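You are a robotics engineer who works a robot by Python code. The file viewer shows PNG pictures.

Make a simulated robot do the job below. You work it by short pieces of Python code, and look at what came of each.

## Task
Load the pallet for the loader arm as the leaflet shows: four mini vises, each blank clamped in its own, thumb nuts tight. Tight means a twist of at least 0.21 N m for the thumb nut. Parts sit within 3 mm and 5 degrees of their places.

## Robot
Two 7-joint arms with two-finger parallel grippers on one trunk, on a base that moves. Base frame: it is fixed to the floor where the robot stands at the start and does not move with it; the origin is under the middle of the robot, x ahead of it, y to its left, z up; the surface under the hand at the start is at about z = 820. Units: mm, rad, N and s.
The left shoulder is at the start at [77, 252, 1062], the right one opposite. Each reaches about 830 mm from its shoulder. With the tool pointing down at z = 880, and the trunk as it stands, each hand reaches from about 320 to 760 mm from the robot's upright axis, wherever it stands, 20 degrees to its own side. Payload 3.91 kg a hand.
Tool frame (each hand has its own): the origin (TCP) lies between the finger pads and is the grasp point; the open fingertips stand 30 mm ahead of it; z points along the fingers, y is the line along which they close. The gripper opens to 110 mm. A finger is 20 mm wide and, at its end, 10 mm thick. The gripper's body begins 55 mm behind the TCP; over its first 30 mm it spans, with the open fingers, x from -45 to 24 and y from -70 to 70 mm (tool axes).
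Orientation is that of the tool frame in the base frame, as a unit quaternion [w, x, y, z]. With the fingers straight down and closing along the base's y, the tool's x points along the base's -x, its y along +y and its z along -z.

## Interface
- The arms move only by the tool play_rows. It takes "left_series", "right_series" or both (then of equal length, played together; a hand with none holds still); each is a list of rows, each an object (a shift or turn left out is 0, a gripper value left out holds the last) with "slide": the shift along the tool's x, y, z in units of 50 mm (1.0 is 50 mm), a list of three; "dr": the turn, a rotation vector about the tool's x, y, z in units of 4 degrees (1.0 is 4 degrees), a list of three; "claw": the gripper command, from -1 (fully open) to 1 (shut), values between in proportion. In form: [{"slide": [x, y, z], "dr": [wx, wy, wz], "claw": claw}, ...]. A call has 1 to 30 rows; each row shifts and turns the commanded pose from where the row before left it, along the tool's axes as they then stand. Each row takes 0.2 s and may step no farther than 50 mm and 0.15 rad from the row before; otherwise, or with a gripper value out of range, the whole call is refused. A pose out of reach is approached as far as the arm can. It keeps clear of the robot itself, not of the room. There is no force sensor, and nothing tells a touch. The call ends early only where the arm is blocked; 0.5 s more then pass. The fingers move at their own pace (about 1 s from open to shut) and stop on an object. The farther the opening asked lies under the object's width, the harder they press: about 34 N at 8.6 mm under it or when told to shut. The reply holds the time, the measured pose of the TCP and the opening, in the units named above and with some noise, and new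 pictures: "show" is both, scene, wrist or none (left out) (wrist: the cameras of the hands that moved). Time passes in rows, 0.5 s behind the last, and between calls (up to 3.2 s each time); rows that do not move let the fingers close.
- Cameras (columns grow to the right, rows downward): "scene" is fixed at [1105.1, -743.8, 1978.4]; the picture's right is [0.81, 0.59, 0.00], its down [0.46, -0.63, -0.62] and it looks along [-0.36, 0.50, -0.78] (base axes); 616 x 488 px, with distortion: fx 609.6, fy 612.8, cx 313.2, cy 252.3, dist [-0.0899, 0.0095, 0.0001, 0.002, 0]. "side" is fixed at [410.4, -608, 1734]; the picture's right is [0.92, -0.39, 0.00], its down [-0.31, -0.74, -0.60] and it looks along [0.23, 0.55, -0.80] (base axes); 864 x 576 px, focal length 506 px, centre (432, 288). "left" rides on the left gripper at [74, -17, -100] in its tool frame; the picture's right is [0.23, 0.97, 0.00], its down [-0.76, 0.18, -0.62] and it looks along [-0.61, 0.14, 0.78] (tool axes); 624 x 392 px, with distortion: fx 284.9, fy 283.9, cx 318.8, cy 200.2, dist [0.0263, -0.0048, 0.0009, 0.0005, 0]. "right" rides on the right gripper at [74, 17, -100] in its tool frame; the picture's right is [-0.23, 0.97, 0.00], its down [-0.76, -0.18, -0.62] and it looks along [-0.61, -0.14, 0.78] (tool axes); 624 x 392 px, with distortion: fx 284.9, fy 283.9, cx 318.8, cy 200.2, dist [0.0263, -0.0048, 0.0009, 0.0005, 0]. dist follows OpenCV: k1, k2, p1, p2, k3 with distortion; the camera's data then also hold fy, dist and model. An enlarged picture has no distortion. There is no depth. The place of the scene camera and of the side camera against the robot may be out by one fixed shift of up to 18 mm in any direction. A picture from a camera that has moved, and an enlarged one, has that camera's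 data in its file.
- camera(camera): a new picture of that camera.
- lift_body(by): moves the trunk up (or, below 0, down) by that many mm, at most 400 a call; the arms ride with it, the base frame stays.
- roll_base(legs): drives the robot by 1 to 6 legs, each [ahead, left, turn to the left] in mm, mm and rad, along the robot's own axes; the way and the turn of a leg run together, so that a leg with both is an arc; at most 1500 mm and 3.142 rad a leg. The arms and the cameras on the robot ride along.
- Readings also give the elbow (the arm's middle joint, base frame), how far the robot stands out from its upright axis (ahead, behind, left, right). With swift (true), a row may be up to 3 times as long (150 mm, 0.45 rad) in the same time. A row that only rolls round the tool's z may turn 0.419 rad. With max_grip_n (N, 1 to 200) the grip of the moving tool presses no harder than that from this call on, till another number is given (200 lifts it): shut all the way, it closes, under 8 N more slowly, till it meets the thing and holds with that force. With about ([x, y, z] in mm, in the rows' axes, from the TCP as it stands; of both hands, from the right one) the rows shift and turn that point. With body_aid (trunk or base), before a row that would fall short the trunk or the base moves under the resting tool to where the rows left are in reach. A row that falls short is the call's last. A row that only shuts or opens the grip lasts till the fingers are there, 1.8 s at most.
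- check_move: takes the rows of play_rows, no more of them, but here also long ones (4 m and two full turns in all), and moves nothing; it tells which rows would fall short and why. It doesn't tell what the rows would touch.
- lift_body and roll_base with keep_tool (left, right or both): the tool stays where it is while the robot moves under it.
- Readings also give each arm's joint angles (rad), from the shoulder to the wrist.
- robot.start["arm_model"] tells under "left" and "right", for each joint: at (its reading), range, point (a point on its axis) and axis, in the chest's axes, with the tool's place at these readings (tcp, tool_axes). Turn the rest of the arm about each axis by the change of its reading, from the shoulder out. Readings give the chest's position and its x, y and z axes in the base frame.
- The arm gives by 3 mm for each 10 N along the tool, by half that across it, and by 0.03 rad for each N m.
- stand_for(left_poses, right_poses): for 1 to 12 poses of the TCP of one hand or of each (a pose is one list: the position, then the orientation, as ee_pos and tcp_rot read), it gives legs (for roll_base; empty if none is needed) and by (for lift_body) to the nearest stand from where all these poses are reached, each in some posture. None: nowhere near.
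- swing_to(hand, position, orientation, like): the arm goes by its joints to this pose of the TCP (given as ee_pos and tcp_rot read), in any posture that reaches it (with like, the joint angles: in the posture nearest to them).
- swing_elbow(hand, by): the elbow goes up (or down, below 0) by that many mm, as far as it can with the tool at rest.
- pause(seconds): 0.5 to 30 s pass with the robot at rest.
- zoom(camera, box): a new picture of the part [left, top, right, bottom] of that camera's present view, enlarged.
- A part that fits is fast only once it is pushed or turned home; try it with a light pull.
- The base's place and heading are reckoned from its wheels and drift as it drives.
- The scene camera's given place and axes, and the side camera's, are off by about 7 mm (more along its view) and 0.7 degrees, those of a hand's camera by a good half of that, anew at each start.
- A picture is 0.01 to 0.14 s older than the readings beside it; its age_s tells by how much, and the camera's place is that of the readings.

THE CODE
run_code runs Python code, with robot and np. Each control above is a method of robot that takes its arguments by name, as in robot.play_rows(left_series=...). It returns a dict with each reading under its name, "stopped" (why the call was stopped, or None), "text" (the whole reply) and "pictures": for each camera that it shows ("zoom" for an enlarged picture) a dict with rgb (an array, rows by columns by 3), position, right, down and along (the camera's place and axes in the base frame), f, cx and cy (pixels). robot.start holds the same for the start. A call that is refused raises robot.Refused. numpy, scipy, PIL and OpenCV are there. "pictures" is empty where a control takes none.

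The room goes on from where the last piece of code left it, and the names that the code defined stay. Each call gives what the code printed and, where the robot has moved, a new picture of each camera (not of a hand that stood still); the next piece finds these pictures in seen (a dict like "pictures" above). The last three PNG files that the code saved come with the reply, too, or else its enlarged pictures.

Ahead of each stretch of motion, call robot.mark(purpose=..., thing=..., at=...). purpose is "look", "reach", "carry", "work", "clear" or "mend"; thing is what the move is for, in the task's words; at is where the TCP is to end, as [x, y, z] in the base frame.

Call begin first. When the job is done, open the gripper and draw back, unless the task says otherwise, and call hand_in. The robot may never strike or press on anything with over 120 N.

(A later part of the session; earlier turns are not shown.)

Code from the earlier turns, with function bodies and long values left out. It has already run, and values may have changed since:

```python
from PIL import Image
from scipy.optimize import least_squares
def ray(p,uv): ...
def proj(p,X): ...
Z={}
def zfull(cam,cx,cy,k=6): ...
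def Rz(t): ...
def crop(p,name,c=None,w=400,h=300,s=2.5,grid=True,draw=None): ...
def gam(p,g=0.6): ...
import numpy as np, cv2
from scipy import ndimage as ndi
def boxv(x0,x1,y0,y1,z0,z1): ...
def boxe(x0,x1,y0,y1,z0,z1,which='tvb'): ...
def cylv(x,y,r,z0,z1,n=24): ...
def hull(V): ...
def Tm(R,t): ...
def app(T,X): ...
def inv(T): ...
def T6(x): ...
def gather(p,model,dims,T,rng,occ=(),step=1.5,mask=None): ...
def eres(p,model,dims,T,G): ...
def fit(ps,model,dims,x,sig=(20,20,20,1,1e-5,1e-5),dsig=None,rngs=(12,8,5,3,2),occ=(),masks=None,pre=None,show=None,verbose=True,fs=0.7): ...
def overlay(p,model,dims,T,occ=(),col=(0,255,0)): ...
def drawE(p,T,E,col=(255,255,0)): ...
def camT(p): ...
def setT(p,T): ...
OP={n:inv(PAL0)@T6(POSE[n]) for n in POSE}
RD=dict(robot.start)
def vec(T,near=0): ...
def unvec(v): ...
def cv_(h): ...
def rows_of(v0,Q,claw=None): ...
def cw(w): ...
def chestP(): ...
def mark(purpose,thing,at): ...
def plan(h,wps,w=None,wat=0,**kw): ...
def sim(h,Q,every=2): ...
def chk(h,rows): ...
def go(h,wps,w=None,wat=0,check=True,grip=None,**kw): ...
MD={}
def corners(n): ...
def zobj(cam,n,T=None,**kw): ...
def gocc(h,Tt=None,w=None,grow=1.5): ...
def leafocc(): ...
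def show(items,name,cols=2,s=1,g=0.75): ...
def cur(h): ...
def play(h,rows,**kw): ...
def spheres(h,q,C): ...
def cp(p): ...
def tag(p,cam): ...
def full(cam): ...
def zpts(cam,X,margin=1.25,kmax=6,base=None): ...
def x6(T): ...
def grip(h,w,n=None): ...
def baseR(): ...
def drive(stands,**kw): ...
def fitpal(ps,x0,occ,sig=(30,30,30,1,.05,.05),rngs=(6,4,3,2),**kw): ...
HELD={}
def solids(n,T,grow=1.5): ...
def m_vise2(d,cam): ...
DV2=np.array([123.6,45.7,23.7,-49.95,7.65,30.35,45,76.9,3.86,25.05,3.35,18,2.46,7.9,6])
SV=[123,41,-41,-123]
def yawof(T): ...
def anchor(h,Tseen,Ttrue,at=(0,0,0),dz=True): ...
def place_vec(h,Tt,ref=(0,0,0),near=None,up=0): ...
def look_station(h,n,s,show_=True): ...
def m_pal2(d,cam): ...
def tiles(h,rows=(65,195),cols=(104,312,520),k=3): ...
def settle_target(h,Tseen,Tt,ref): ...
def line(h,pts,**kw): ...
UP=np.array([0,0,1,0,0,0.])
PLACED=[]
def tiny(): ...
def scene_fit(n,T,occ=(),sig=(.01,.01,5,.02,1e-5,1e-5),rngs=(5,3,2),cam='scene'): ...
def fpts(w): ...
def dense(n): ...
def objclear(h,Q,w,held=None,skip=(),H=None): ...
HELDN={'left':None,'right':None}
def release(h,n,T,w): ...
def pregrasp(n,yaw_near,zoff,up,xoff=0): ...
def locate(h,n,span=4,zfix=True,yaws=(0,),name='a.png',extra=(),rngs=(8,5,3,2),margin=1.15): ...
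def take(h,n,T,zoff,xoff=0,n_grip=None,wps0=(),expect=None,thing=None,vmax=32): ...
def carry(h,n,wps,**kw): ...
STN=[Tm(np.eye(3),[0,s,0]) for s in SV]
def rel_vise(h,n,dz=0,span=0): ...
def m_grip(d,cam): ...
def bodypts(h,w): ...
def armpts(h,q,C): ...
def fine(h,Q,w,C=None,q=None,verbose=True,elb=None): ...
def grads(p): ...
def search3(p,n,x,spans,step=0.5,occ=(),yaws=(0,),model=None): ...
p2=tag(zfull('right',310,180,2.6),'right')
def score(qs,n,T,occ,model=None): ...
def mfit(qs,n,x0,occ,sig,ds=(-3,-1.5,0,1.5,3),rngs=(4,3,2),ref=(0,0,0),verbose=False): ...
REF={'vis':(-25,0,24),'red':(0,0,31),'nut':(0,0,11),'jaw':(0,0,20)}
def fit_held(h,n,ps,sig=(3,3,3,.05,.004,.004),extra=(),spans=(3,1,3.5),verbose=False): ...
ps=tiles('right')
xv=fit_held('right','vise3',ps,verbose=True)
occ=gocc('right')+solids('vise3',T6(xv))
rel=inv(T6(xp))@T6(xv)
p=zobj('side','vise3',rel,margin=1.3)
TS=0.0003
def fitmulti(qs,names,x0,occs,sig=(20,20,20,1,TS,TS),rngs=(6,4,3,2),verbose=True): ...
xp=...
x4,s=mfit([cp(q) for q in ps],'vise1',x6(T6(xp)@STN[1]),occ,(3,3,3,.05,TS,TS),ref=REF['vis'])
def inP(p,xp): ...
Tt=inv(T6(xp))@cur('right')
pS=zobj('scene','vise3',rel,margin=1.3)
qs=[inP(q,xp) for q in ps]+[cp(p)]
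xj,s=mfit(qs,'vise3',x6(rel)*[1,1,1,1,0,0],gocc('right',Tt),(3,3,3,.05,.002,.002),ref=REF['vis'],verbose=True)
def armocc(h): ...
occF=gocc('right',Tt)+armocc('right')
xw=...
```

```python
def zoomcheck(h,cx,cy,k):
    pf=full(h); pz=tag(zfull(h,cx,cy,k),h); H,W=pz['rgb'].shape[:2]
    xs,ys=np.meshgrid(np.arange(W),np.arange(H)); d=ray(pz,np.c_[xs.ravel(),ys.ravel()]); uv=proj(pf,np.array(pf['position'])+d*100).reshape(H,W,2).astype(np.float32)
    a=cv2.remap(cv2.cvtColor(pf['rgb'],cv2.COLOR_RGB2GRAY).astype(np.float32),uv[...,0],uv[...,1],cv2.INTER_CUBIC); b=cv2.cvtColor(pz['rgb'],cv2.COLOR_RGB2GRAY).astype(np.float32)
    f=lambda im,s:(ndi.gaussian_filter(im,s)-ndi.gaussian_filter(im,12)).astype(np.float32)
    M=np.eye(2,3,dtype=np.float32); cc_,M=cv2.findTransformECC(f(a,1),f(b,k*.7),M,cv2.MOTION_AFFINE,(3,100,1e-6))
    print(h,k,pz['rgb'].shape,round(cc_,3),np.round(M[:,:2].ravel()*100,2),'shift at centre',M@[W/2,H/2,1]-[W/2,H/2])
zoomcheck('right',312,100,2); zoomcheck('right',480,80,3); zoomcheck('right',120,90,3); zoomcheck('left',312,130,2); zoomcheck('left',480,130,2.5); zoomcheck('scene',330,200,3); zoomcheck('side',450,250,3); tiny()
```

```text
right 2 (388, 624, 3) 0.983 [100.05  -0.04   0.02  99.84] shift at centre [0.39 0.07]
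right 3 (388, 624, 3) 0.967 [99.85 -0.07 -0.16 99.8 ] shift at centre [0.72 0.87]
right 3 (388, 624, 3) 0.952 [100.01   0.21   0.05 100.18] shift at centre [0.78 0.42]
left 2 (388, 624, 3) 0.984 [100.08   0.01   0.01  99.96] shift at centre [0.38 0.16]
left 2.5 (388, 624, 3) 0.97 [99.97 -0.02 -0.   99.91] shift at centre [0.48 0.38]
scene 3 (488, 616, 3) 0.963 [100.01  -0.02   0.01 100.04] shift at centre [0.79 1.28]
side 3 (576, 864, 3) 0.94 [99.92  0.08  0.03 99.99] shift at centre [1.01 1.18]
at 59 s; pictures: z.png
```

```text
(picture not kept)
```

```python
anchor('right',T6(xp),np.eye(4),(0,-41,0))
Tv=Tm(Rz(0.0005),[-5.1,-39.7,19.5]); HELD['right']=inv(cur('right'))@Tv; print(HELD['right'][:3,3])
v=place_vec('right',STN[2],(0,0,-15)); print(v)
line('right',[v+UP*z for z in (18.5,17.5,16,13,10,6,2,-1,-4)])
def fixed_fit(n,T,h=None,Tt=None,sig=(3,3,3,.05,.01,.01),ds=(0,),name=None,cams=('side','scene'),extra=(),rngs=(5,3,2)):
    occ=list(extra)+([] if h is None else gocc(h,Tt)+armocc(h))+[s for m in PLACED if m!=n for s in solids(m,OP[m],0.3)]+leafocc()
    qs=[cp(zobj(c,n,T,margin=1.25)) for c in cams]
    x,s=mfit(qs,n,x6(T),occ,sig,ds=ds,rngs=rngs,ref=REF.get(n[:3],(0,0,23))); print('  fixed',n,x[:3],np.degrees(x[3:]),'score',round(s[0]),s[1])
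    if name:
        ts=[]
        for q in qs:
            uv=proj(q,app(T6(x),corners(n))); c=(uv.min(0)+uv.max(0))/2; w=int(min(480,max(uv.max(0)-uv.min(0))*1.3+30))
            ts.append(cv2.resize(crop(gam(q),None,c=c,w=w,h=w,s=400/w,grid=False,draw=overlay(q,*MD[n],T6(x),occ))[0],(400,400)))
        Image.fromarray(np.hstack(ts)).save(name)
    return x
x=fixed_fit('vise3',STN[2],'right',unvec(v),name='a.png')
```

```text
anchor right [-3.4   1.24 -1.56] 0.48
[-5.45  0.1  36.44]
[ -5.45 -41.14  36.44   0.45   0.     0.  ]
right cmd [ -5.45 -41.14  32.44   0.45   0.     0.  ] meas-cmd [-2.19  3.84  4.94  0.05  0.21 -0.15] grip 46.0 
   q [ 1.74 -0.04 -1.58  1.53 -1.83  1.56 -1.51] elbow [ -15. -345.  237.] ('finger', 112, 'fore', 428) chest z 1170.3 t 61.4
  fixed vise3 [  0.64 -40.95  -0.21] [-0.08 -0.16 -0.23] score 461 552
at 61 s; pictures: scene, right, side, a.png
```

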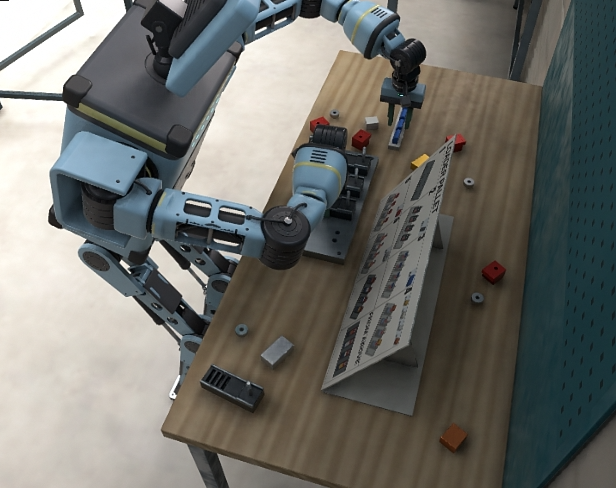

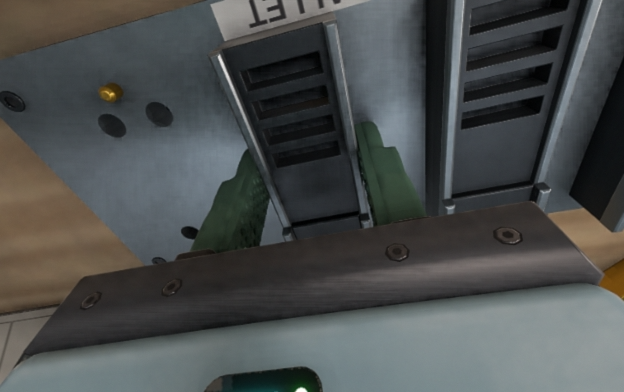

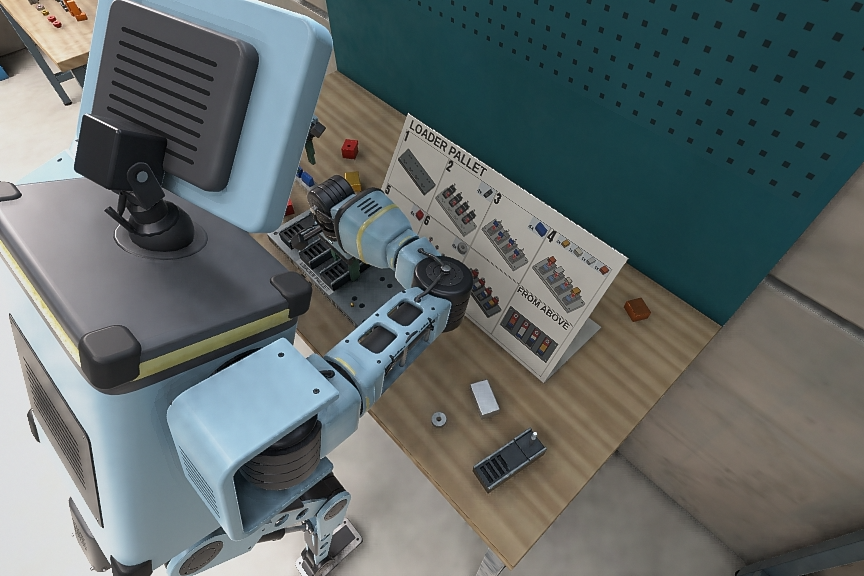

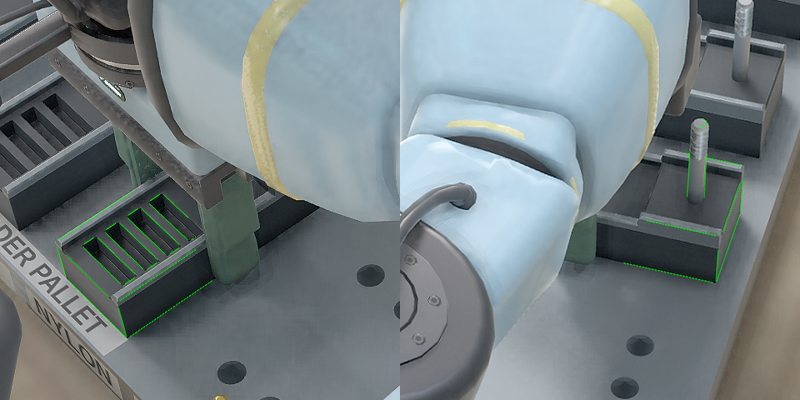

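```python
def let_go(h,n,T,v,w,thing):
    mark('clear',thing,v+UP*50)
    v0=cv_(h); rows=rows_of(v0,[v])+[{'claw':cw(w)}]; play(h,rows); OP[n]=T; HELDN[h]=None
    if n not in PLACED: PLACED.append(n)
    print('released',n,RD[h+'_grip_width'])
let_go('right','vise3',T6(np.r_[x[:2],0,x[3],0,0]),v-UP*0.5,62,'mini vise')
g=pregrasp('vise2',0,37.5,0)
wps=[v+UP*45,[-12,-110,105,-1],g+UP*85]
Q,rows=plan('right',wps); objclear('right',Q,62); sim('right',Q)
mark('reach','mini vise',g)
go('right',wps)
x,xf=locate('right','vise2',span=7)
```

```text
released vise3 62.1
 gaps [(7.9, 'vise3'), (16.7, 'vise1'), (19.4, 'pal'), (33.7, 'vise2')] leaflet 114
 sim: leaflet ('finger', 114) wall ('fore', 423) max err 0.0 end q [ 1.77  1.66 -1.42  2.28 -1.6   1.51 -2.28] elbow [-313. -743.  325.]
right cmd [ -55.8  -574.21  114.79  -10.42    0.      0.  ] meas-cmd [-4.35  2.48  1.58 -0.19  0.33 -0.09] grip 62.1 
   q [ 1.7   1.67 -1.35  2.29 -1.59  1.5  -2.27] elbow [-314. -743.  326.] ('finger', 187, 'wrist', 495) chest z 1170.0 t 66.0
  fit [ -52.86 -573.38   -9.04] [-9.85  0.04 -0.  ]  | [(494, 0.38)]
  locate vise2 z fixed [ 2.68  0.85 -0.  ] 0.55  z free [ 2.93  0.83 -1.33]
at 66 s; pictures: scene, right, side, a.png
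```

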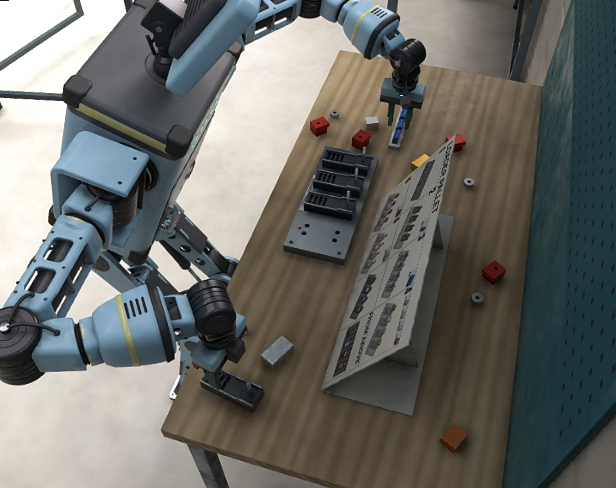

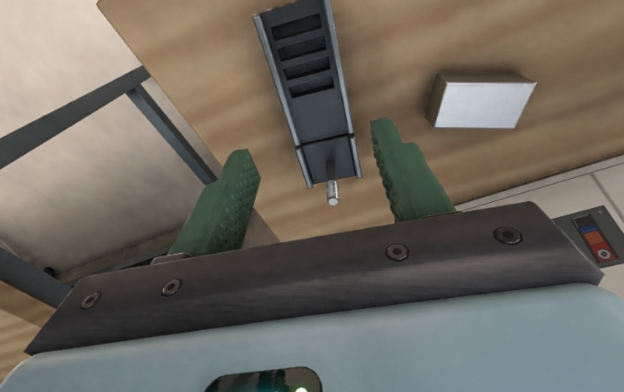

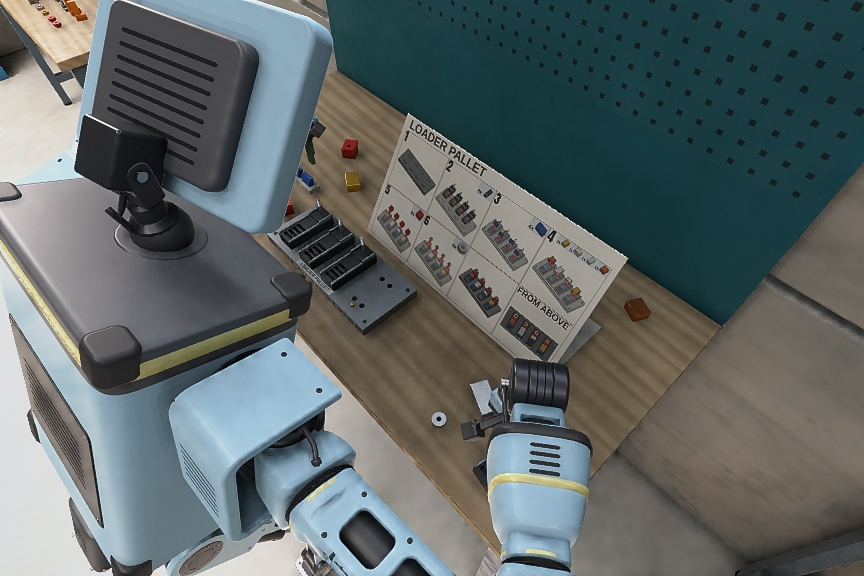

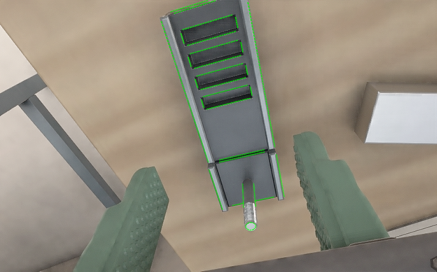

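```python
anchor('right',T6(xf),OP['vise2'])
STN=[Tm(np.eye(3),[0.5,s,0]) for s in SV]
g=take('right','vise2',OP['vise2'],37,expect=45.9)
v=place_vec('right',STN[3],(0,0,-15),near=0)
mark('carry','mini vise',v)
carry('right','vise2',[g+UP*45,[-45,-480,92,-8],[-3,-170,88,-1],v+UP*38,v+UP*22])
def see_held(h,n,span=7,name='a.png',**kw):
    "held part's true pose from the fixed cameras"
    T=cur(h)@HELD[h]; occ=gocc(h,grow=4)+armocc(h)
    c=[cp(zobj(cam,n,T,margin=1.25)) for cam in('side','scene')]
    best=[]
    for q in c:
        try:
            x0=search3(q,n,x6(T),(span,span,0),0.6,occ); 
            x,s=mfit(c,n,x0,occ,(5,5,5,.05,.005,.005),ds=(-4,-2,0,2,4),ref=REF.get(n[:3],(0,0,23)),rngs=(5,3,2)); best.append((s[0],x))
        except Exception as e: print('  skip',e)
    x=max(best,key=lambda a:a[0])[1]
    return fixed_fit(n,T6(x),h,T6(x)@inv(HELD[h]),name=name,**kw)
xF=see_held('right','vise2')
xp,xv=rel_vise('right','vise2',span=7)
```

```text
anchor right [-2.93 -0.83  1.33] -0.57
 gaps [(8.2, 'vise2'), (45.7, 'alu'), (84.9, 'nut1')] leaflet 153
right cmd [ -55.8  -574.21   29.29  -10.42    0.      0.  ] meas-cmd [-0.58  4.94 -0.62  0.28  0.22 -0.06] grip 62.1 
   q [ 1.53  1.6  -1.47  2.23 -1.79  1.27 -2.24] elbow [-294. -739.  316.] ('finger', 153, 'wrist', 492) chest z 1170.0 t 67.6
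grip 45.9 t 68.5
 gaps [(7.0, 'pal'), (23.0, 'vise3'), (35.0, 'alu'), (44.9, 'nut1')] leaflet 63
 sim: leaflet ('finger', 112) wall ('fore', 420) max err 0.0 end q [ 1.72  0.21 -1.5   1.8  -1.83  1.64 -1.52] elbow [ -12. -431.  234.]
right cmd [   0.5 -123.    59.     0.     0.     0. ] meas-cmd [-2.03  5.01  0.37  0.27 -0.13 -0.09] grip 45.9 
   q [ 1.75  0.2  -1.53  1.8  -1.8   1.61 -1.5 ] elbow [ -10. -430.  245.] ('finger', 115, 'fore', 420) chest z 1170.4 t 72.0
  fixed vise2 [   0.46 -122.6    21.2 ] [ 0.13 -0.22 -0.13] score 448 525
  held vise2 [-0.52 -0.13 37.84] yaw -0.07 tilt [-0.02  0.37] score 249 356
  fit [ 1.53 -0.41 -0.4 ] [-0.3  -0.19 -0.25]  | [(58, 0.07), (1, 0.0), (1, 0.0), (4, 0.04), (21, 0.06), (16, 0.08)]
  vise rel. pallet [   0.24 -122.79   21.16] pins [   0.08 -122.75    6.16] [0.24 0.17 0.62]
at 72 s; pictures: scene, right, side, a.png
```

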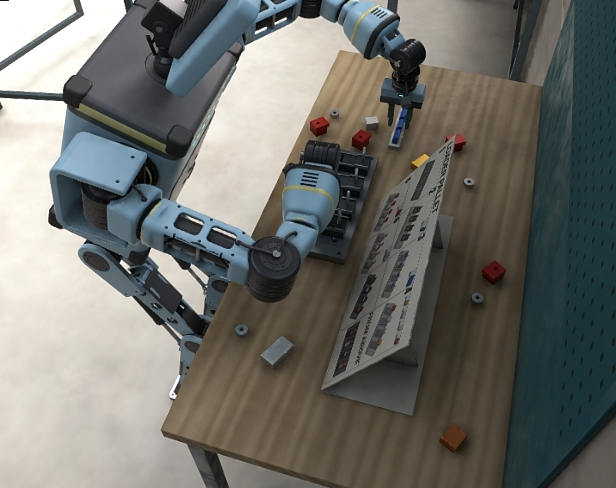

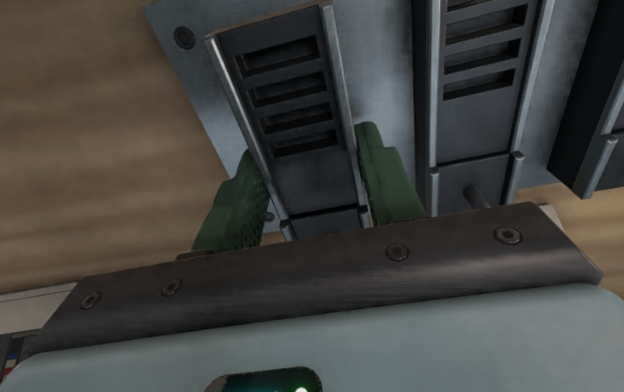

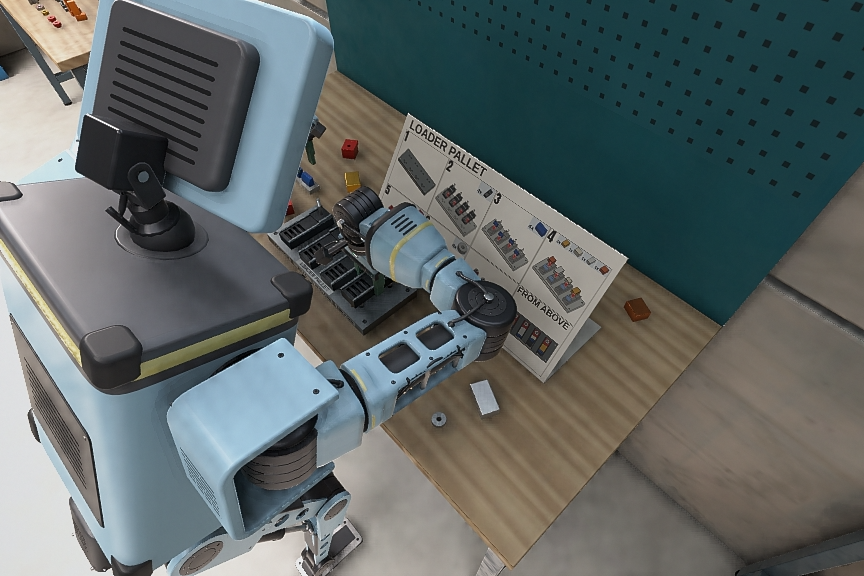

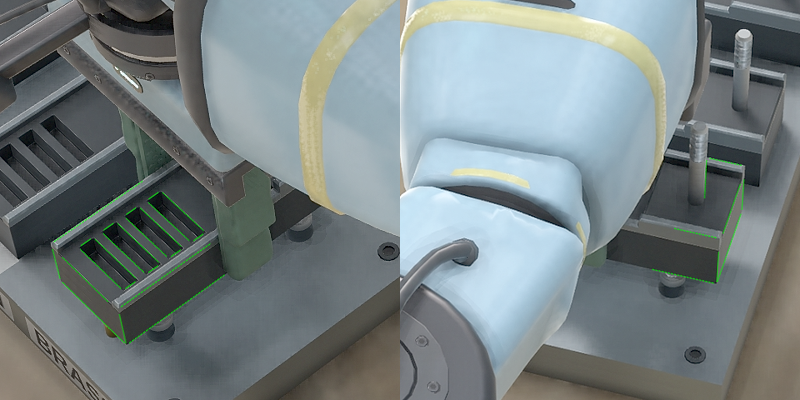

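```python
def anchor_held(h,Ttrue): return anchor(h,cur(h)@HELD[h],Ttrue)
anchor_held('right',T6(xF)); v=place_vec('right',STN[3],(0,0,0))
line('right',[v+UP*z for z in (19,16,13,10,6,2,-1,-4)])
x=fixed_fit('vise2',STN[3],'right',unvec(v))
assert abs(x[2])<1.2
let_go('right','vise2',T6(np.r_[x[:2],0,x[3],0,0]),v-UP*0.5,62,'mini vise')
g=pregrasp('alu',-115,32.5,0)
wps=[v+UP*45,[-5,-190,105,-18],g+UP*75]
Q,rows=plan('right',wps); objclear('right',Q,62); sim('right',Q)
mark('reach','aluminium blank',g)
go('right',wps,w=56,wat=.4)
VS=['vise4','vise1','vise3','vise2']
for n in VS:
    x=fixed_fit(n,OP[n],sig=(3,3,.3,.05,TS,TS)); OP[n]=T6(np.r_[x[:2],0,x[3],0,0])
xj,xjf=locate('left','jaw0',span=5,extra=solids('jaw1',OP['jaw1']))
```

```text
anchor right [-0.56  0.53  0.04] 0.2
right cmd [  -0.02 -122.87   33.84    0.07    0.      0.  ] meas-cmd [-2.14  5.21  3.03  0.21 -0.02 -0.11] grip 45.9 
   q [ 1.72  0.2  -1.56  1.78 -1.84  1.58 -1.51] elbow [ -13. -430.  234.] ('finger', 107, 'fore', 423) chest z 1170.4 t 73.9
  fixed vise2 [   0.02 -122.43   -0.09] [ 0.11 -0.19 -0.22] score 467 538
released vise2 61.9
 gaps [(7.7, 'vise2'), (14.7, 'vise3'), (20.8, 'pal'), (54.5, 'alu')] leaflet 96
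 sim: leaflet ('finger', 94) wall ('cam', 414) max err 0.0 end q [ 1.66  1.23 -1.34  2.21 -1.71  1.56 -0.11] elbow [-184. -707.  282.]
right cmd [   2.25 -460.64   84.54 -115.3     0.      0.  ] meas-cmd [-1.45  2.35 -1.07  0.3   0.19 -0.17] grip 55.9 
   q [ 1.61  1.23 -1.3   2.21 -1.72  1.57 -0.11] elbow [-184. -706.  277.] ('finger', 97, 'cam', 416) chest z 1170.9 t 78.9
  fixed vise4 [  0.49 123.66   0.02] [-0.06 -0.   -0.  ] score 973 1275
  fixed vise1 [ 0.46 41.    0.09] [-0.02  0.   -0.  ] score 968 1274
  fixed vise3 [  0.42 -41.1    0.1 ] [-0.04  0.   -0.  ] score 978 1279
  fixed vise2 [  -0.14 -122.48    0.15] [ 0.17  0.   -0.  ] score 1031 1286
  fit [102.83 278.73 -10.73] [ 0.16 -0.01  0.1 ]  | [(169, 0.47)]
  locate jaw0 z fixed [-2.12 -0.08 -0.  ] 0.24  z free [-2.26  0.2  -0.86]
at 79 s; pictures: scene, right, side, a.png
```

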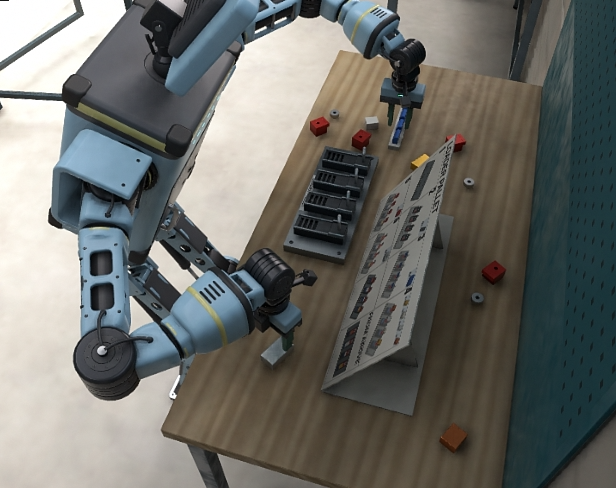

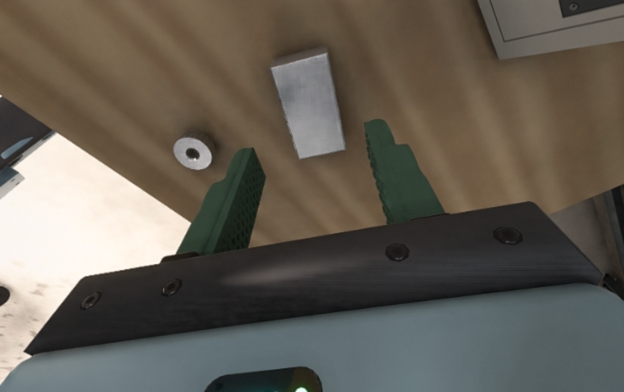

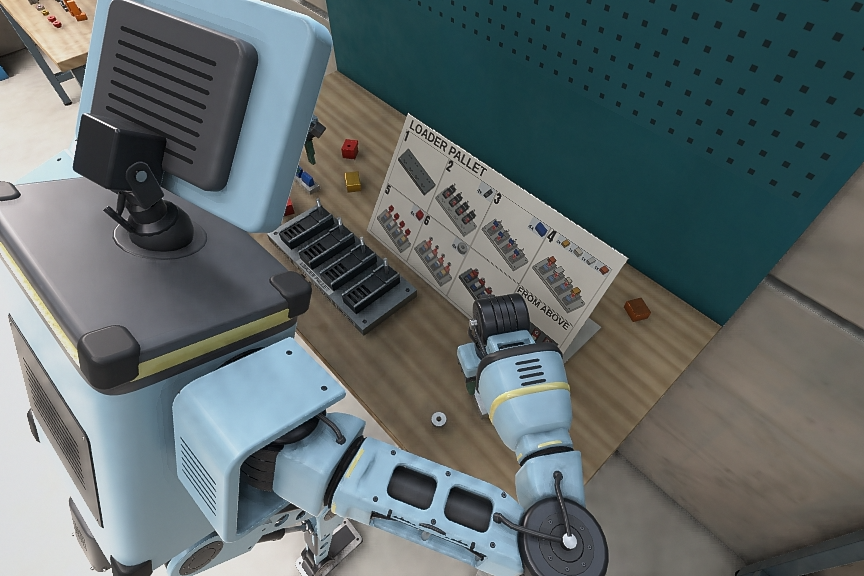

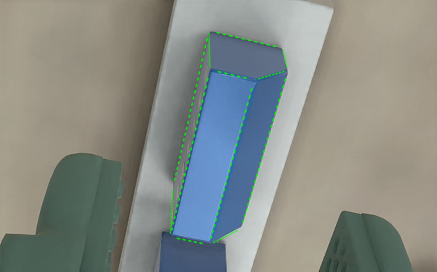

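```python
SLOT=[2,0,3,1]
def jawT(s): return OP[VS[s]]@Tm(np.eye(3),[DV2[3]+12*SLOT[s],0,DV2[2]])
anchor('left',T6(xjf),OP['jaw0'])
mark('reach','blue jaw',pregrasp('jaw0',90,32.7,0))
def pregrasp(n,yaw_near,zoff,up,xoff=0):
    T=OP[n]; y=np.degrees(yawof(T))+(90 if n[:3]=='jaw' else 0); y=yaw_near+(y-yaw_near+90)%180-90
    if n[:3]=='nut': y=yaw_near
    return np.r_[app(T,[xoff,0,zoff])+[0,0,up],y,0,0]
g=take('left','jaw0',OP['jaw0'],32.7)
v=place_vec('left',jawT(3)); print(v)
mark('carry','blue jaw',v)
wps=[g+UP*22,g+[-15,-12,55,0,0,0],[-25,150,102,90],[-36,-80,98,90],v+UP*26,v+UP*14]
Q,rows=plan('left',wps); objclear('left',Q,16,held='jaw0'); sim('left',Q); chk('left',rows); tiny()
```

```text
anchor left [ 2.26 -0.2   0.86] -0.31
 gaps [(10.0, 'jaw0'), (19.0, 'jaw1'), (27.9, 'red2'), (43.7, 'white')] leaflet 208
left cmd [105.09 278.54  22.83  89.85   0.     0.  ] meas-cmd [-5.74  4.47  2.64  0.45 -0.21 -0.29] grip 35.8 
   q [ 2.05  1.01 -1.99  1.49 -1.5   1.2  -1.16] elbow [-177.  370.  322.] ('cam', 142, 'body', 337) chest z 1170.9 t 80.1
grip 15.2 t 80.8
[ -38.09 -122.59   56.4    90.17    0.      0.  ]
 gaps [(5.3, 'vise2'), (12.0, 'jaw1'), (29.6, 'vise3'), (30.7, 'pal')] leaflet 145
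 sim: leaflet ('cam', 138) wall ('body', 332) max err 0.0 end q [ 2.05  0.28 -1.82  2.01 -1.62  1.34  0.1 ] elbow [-39. 178. 332.]
at 81 s; pictures: scene, left, side, z.png
```

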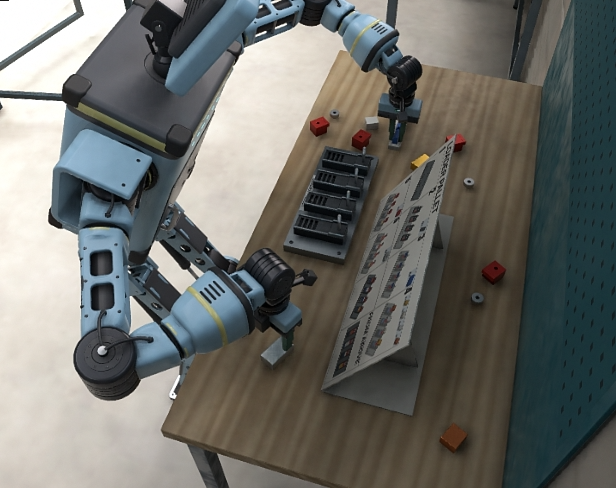

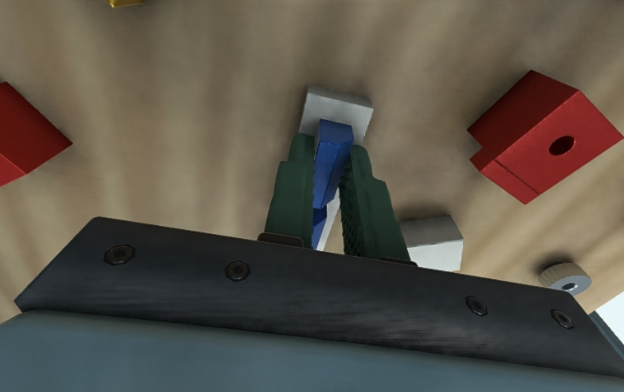

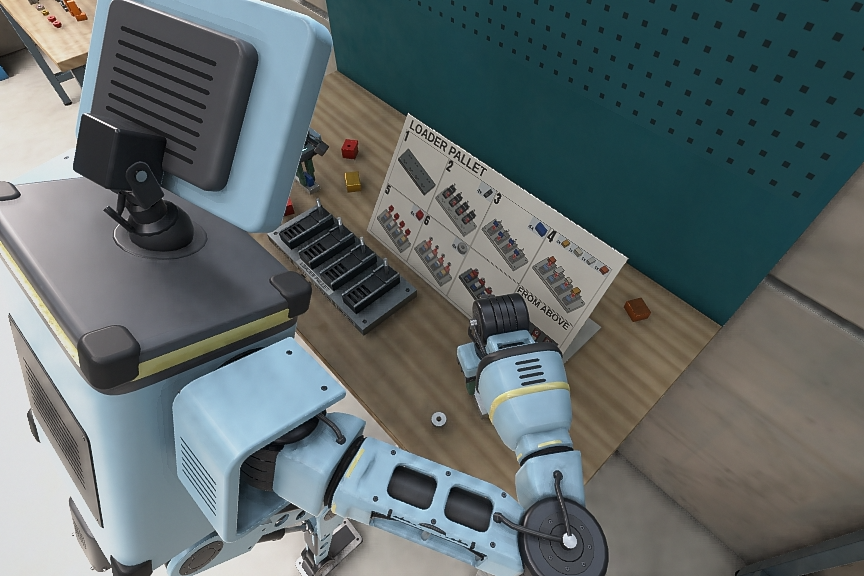

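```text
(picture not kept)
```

```python
go('left',wps)
T=cur('left')@HELD['left']
ps=[zpts(c,app(T,boxv(-25,25,-25,25,-16,25)),margin=1.1) for c in('scene','side')]
pw=zpts('left',app(T,boxv(-22,22,-30,20,-16,25)),margin=1.1)
ts=[crop(gam(cp(p)),None,c=proj(cp(p),T[:3,3]),w=200,h=200,s=2,grid=False,draw=overlay(cp(p),*MD['jaw0'],T,gocc('left')))[0] for p in ps]
q=cp(pw); t=crop(gam(q),None,w=624,h=388,s=1,grid=False,draw=overlay(q,*MD['jaw0'],T,gocc('left'))+overlay(q,*MD[VS[3]],OP[VS[3]],gocc('left')+solids('jaw0',T)))[0]
Image.fromarray(np.hstack(ts+[np.pad(t,((0,12),(0,0),(0,0)))])).save('a.png')
```

```text
left cmd [ -38.09 -122.59   70.4    90.17    0.      0.  ] meas-cmd [-1.55  2.75  3.57  0.14 -0.21 -0.29] grip 15.2 
   q [ 2.1   0.28 -1.87  2.02 -1.6   1.28  0.11] elbow [-40. 176. 348.] ('finger', 142, 'fore', 456) chest z 1172.8 t 84.3
at 84 s; pictures: scene, left, side, a.png
```

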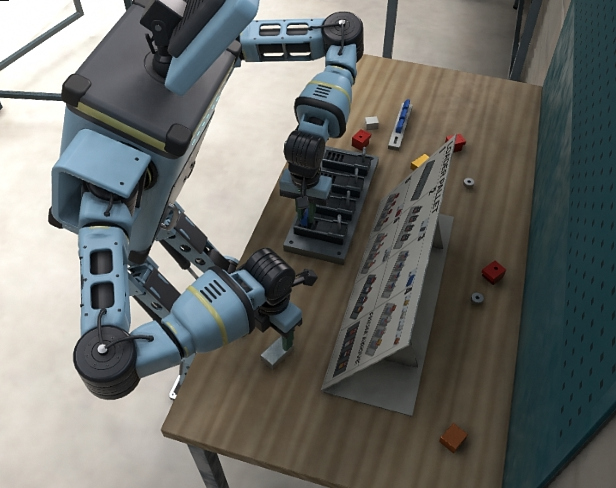

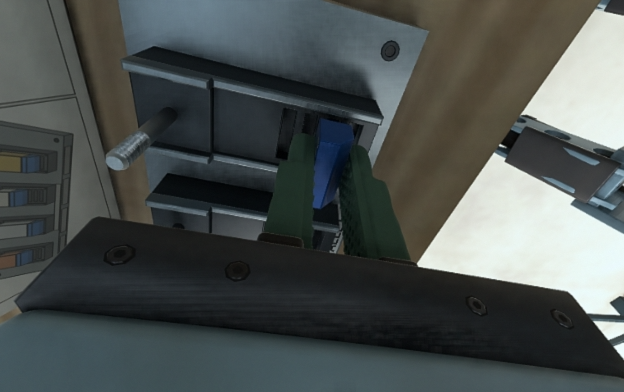

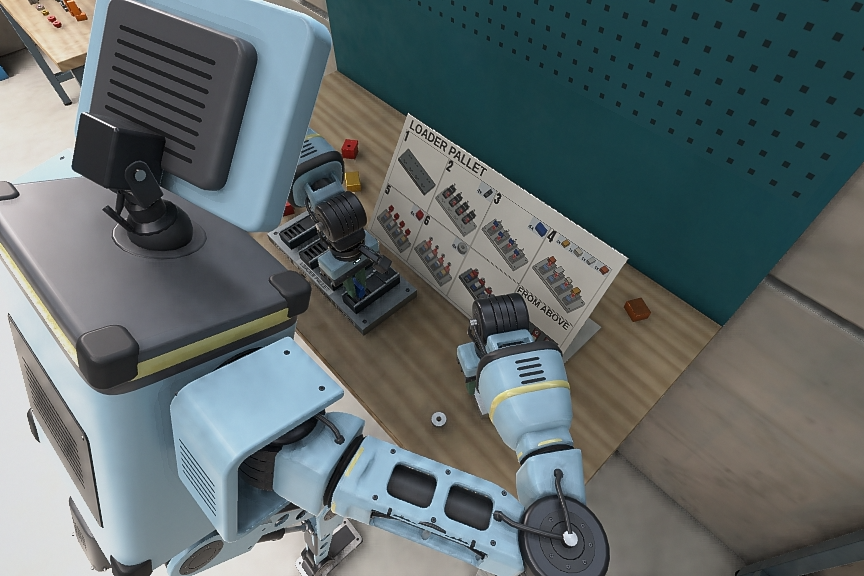

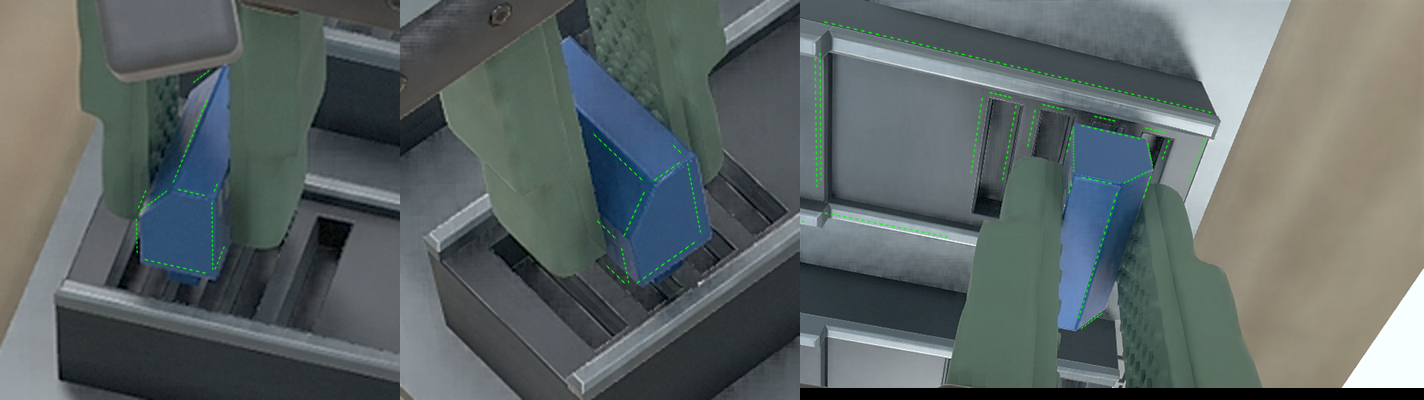

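```python
def wrist_rel(h,n,refs,span=4,dz=0,sig=(2,1,2,.02,.004,.004),spans=(2,.5,2),ps=None):
    "true pose of the held part by the hand camera, against known things"
    ps=tiles(h) if ps is None else ps
    pz=zobj(h,n,cur(h)@HELD[h],margin=1.3,kmax=4.5)
    xv=fit_held(h,n,[pz],sig=sig,spans=spans); occ=gocc(h)+solids(n,T6(xv))
    x0=np.array([0,0,dz,0,0,0.])
    if span:
        r=refs[0]; xr=x6(OP[r]); xr[2]+=dz; q=cp(tag(zfull(h,312,130,1.3),h)); x0[:3]=(search3(q,r,xr,(span,span,2),0.6,occ)-x6(OP[r]))[:3]
    xp=fitmulti([cp(p) for p in ps],refs,x0,occ,sig=(20,20,20,1,.001,.001),rngs=(7,5,3,2),verbose=False)
    Tr=inv(T6(xp))@T6(xv); print('  wrist',n,Tr[:3,3],np.degrees(x6(Tr)[3:]),'shift',xp[:3],np.degrees(xp[3:])); return x6(Tr),xp
xF=see_held('left','jaw0',span=4,sig=(3,3,3,.01,.003,.003))
xW,xp=wrist_rel('left','jaw0',[VS[3],VS[2],'pal'])
print('target',x6(jawT(3))[:3],np.degrees(x6(jawT(3))[3]))
Z['jw']=[zpts(c,app(T6(xF),boxv(-12,12,-20,-10,-10,5)),margin=1.1) for c in('scene','side')]
ts=[crop(gam(cp(p),.6),None,c=proj(cp(p),app(T6(xF),[0,-15,0])),w=100,h=100,s=5,grid=False,draw=drawE(cp(p),T6(xF),boxe(-3.4,3.4,-14.7,14.7,-6,0,'vb')))[0] for p in Z['jw']]
Image.fromarray(np.hstack(ts)).save('b.png')
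```

```text
fixed jaw0 [ -36.87 -124.28   38.21] [-0.24 -0.09 -0.03] score 87 114
  held jaw0 [ 0.49 -0.33 31.93] yaw -0.5 tilt [-0.06 -0.01] score 68 86
  wrist jaw0 [ -36.4  -124.97   39.71] [-0.42 -0.12 -0.04] shift [-1.57  1.98 -1.13] [0.09 0.06 0.03]
target [ -38.09 -122.59   23.7 ] 0.1707516861628871
at 84 s; pictures: a.png, b.png
```

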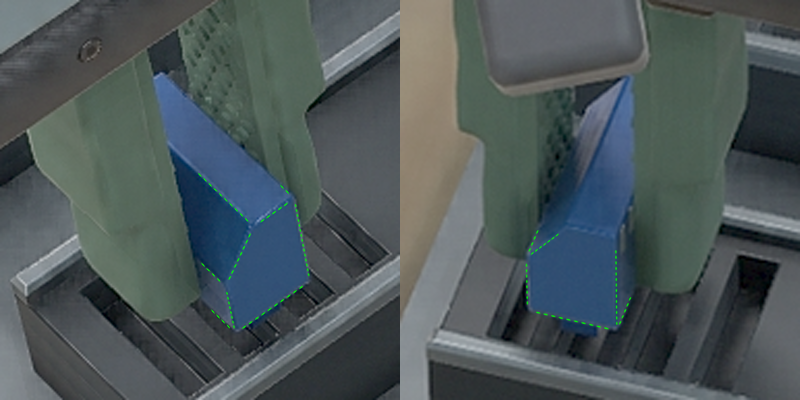

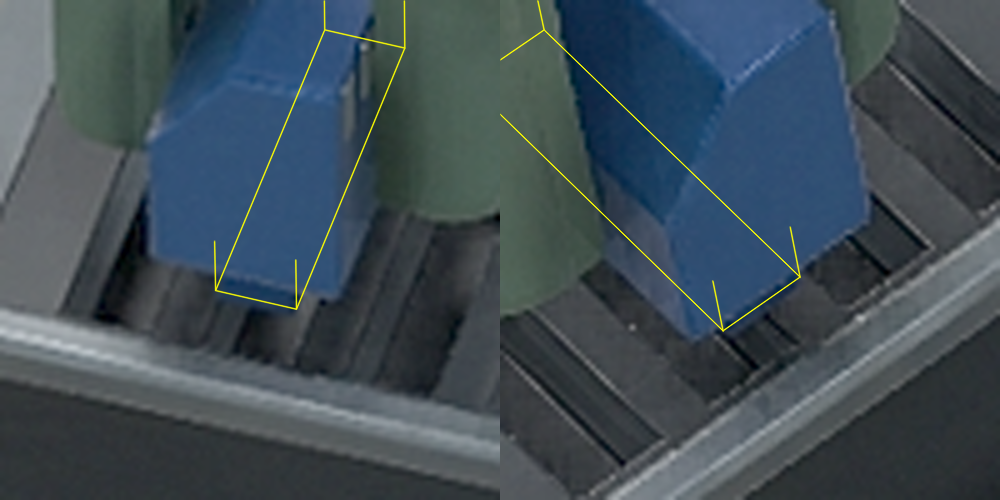

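```python
anchor_held('left',T6([-36.78,-124.3,38.2,np.radians(-0.3),0,0])); v=place_vec('left',jawT(3)); print(v)
line('left',[v+UP*z for z in (12,9.5,7.5,5.5,3.5,1,-1.5,-3)])
x=fixed_fit('jaw0',jawT(3),'left',unvec(v),sig=(3,3,3,.01,.003,.003),ds=(-4,-2,0),name='a.png')
```

```text
anchor left [ 0.98 -1.22 -0.27] 0.02
[ -38.42 -122.11   55.63   90.67    0.      0.  ]
left cmd [ -38.42 -122.11   52.63   90.67    0.      0.  ] meas-cmd [-2.99  4.72  6.34  0.21 -0.28 -0.2 ] grip 15.2 
   q [ 2.07  0.28 -1.89  2.02 -1.63  1.27  0.12] elbow [-41. 179. 341.] ('finger', 137, 'fore', 456) chest z 1172.9 t 86.1
  fixed jaw0 [ -39.26 -124.31   28.25] [ 0.24  0.   -0.03] score 68 94
at 86 s; pictures: scene, left, side, a.png
```

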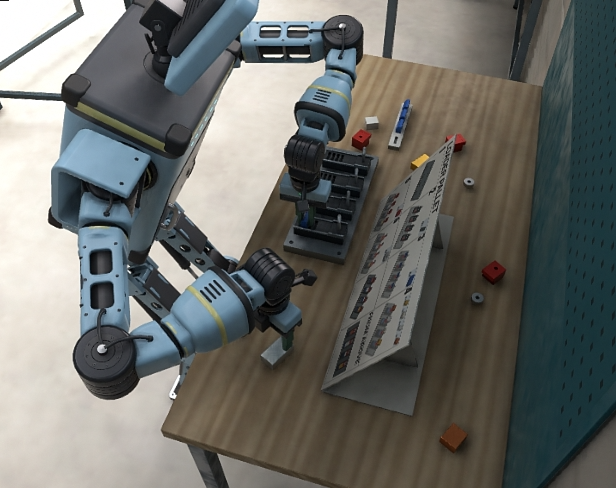

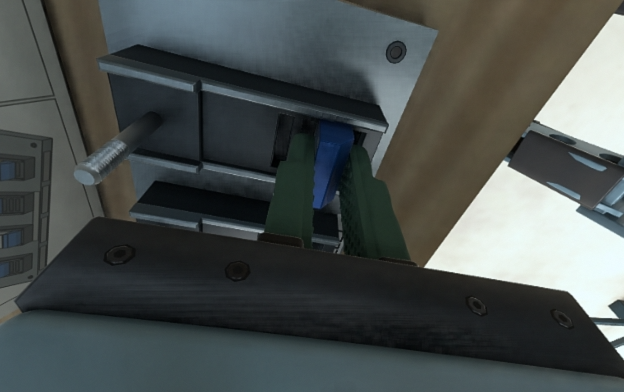

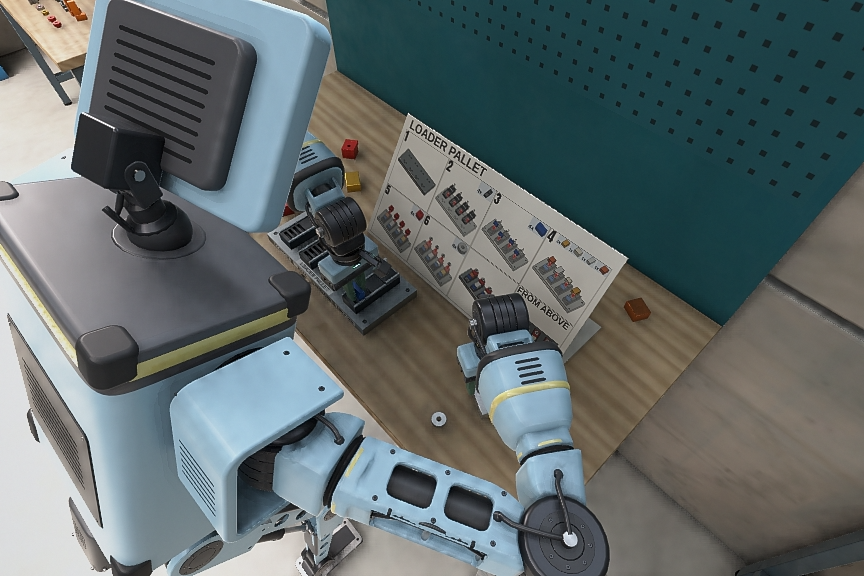

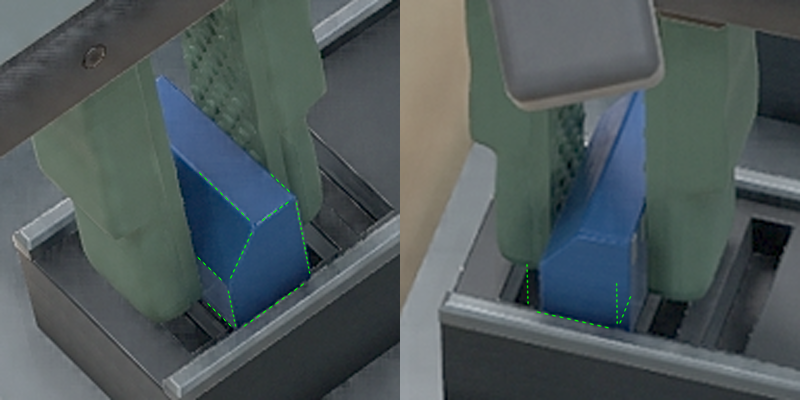

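```python
xW,xp=wrist_rel('left','jaw0',[VS[3],VS[2],'pal'],dz=-4,spans=None)
occ=gocc('left',unvec(v))+solids(VS[3],OP[VS[3]],0.3)
qs=[cp(zobj(c,'jaw0',jawT(3))) for c in('side','scene')]
x,_=fit(qs,*MD['jaw0'],x6(jawT(3)),sig=(3,3,3,.01,.003,.003),rngs=(3,2,2),occ=occ)
ts=[crop(gam(q),None,c=proj(q,app(jawT(3),[0,-8,10])),w=130,h=130,s=3,grid=False,draw=overlay(q,*MD['jaw0'],jawT(3),occ))[0] for q in qs]
Image.fromarray(np.hstack(ts)).save('a.png')
```

```text
held jaw0 [ 0.04 -0.16 32.58] yaw -0.46 tilt [-0.03  0.05] score 72 84
  wrist jaw0 [ -37.57 -122.76   25.62] [ 0.26 -0.14  0.01] shift [-0.6   0.63 -5.36] [-0.05  0.11  0.05]
  fit [ -37.85 -121.89   24.27] [ 0.19 -0.01 -0.01]  | [(56, 0.47), (67, 0.46)]
at 86 s; pictures: a.png
```

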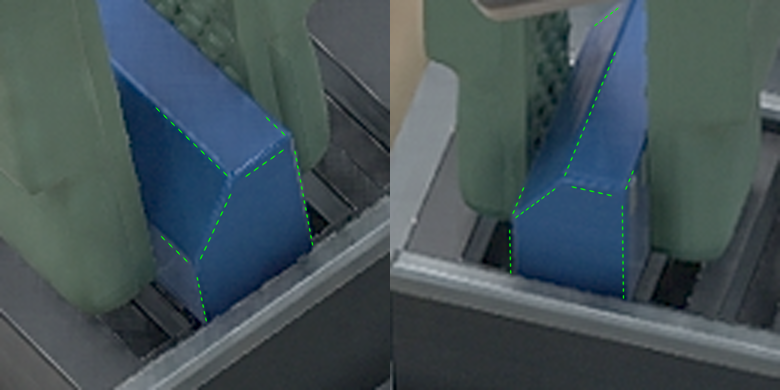

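```python
mark('work','press the blue jaw home',v)
def jz(s,n,T=None):
    T=jawT(s) if T is None else T; occ=gocc('left',T@inv(HELD['left']))+solids(VS[s],OP[VS[s]],0.3)+armocc('left')
    qs=[cp(zobj(c,n,T)) for c in('side','scene')]
    return mfit(qs,n,x6(T),occ,(3,3,3,.01,.003,.003),ds=(0,),rngs=(3,2,2))
line('left',[v+UP*z for z in (-5.5,-7.5,-7.5)]); print(jz(3,'jaw0'))
line('left',[v+UP*z for z in (-3,1,2.5)]); print(jz(3,'jaw0')); print(jz(3,'jaw0',Tm(np.eye(3),[0,0,3])@jawT(3)))
xW,xp=wrist_rel('left','jaw0',[VS[3],VS[2],'pal'],dz=-1,spans=None); tiny()
```

```text
left cmd [ -38.42 -122.11   48.13   90.67    0.      0.  ] meas-cmd [-3.02  4.62 10.84  0.21 -0.28 -0.2 ] grip 15.2 
   q [ 2.07  0.28 -1.89  2.02 -1.63  1.27  0.12] elbow [-41. 179. 341.] ('finger', 136, 'fore', 457) chest z 1172.3 t 86.8
(array([ -37.85, -121.95,   24.16,    0.  ,   -0.  ,   -0.  ]), (np.float64(53.31896751633293), 69))
left cmd [ -38.42 -122.11   58.13   90.67    0.      0.  ] meas-cmd [-2.79  3.8   2.44  0.06 -0.44 -0.17] grip 15.2 
   q [ 2.07  0.29 -1.89  2.03 -1.63  1.27  0.12] elbow [-40. 182. 344.] ('finger', 137, 'fore', 457) chest z 1171.8 t 87.7
(array([ -38.07, -122.09,   25.17,    0.  ,   -0.  ,   -0.  ]), (np.float64(65.9152228163881), 85))
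(array([ -38.13, -122.19,   25.54,    0.  ,   -0.  ,   -0.  ]), (np.float64(69.65609761651855), 87))
  held jaw0 [ 0.16 -0.19 32.49] yaw -0.42 tilt [-0.06  0.06] score 74 85
Traceback (most recent call last):
  File "code69", line 9, in wrist_rel
    xp=fitmulti([cp(p) for p in ps],refs,x0,occ,sig=(20,20,20,1,.001,.001),rngs=(7,5,3,2),verbose=False)
  File "code60", line 11, in fitmulti
    x=least_squares(f,x,x_scale=[1,1,1,.02,.02,.02]).x
      ~~~~~~~~~~~~~^^^^^^^^^^^^^^^^^^^^^^^^^^^^^^^^^
  File "code60", line 9, in f
    r=np.concatenate([eres(q,*MD[n],T6(y)@OP[n],G) for q,n,G in Gs]); c=max(.7,rng/4)
                      ~~~~^^^^^^^^^^^^^^^^^^^^^^^^
  File "code18", line 104, in eres
    Pl=E[G['idx'],0]*(1-G['fr'][:,None])+E[G['idx'],1]*G['fr'][:,None]
       ~^^^^^^^^^^^^
IndexError: index 40 is out of bounds for axis 0 with size 40
at 88 s; pictures: scene, side, 542_zoom.png, 544_zoom.png, 545_zoom.png
```

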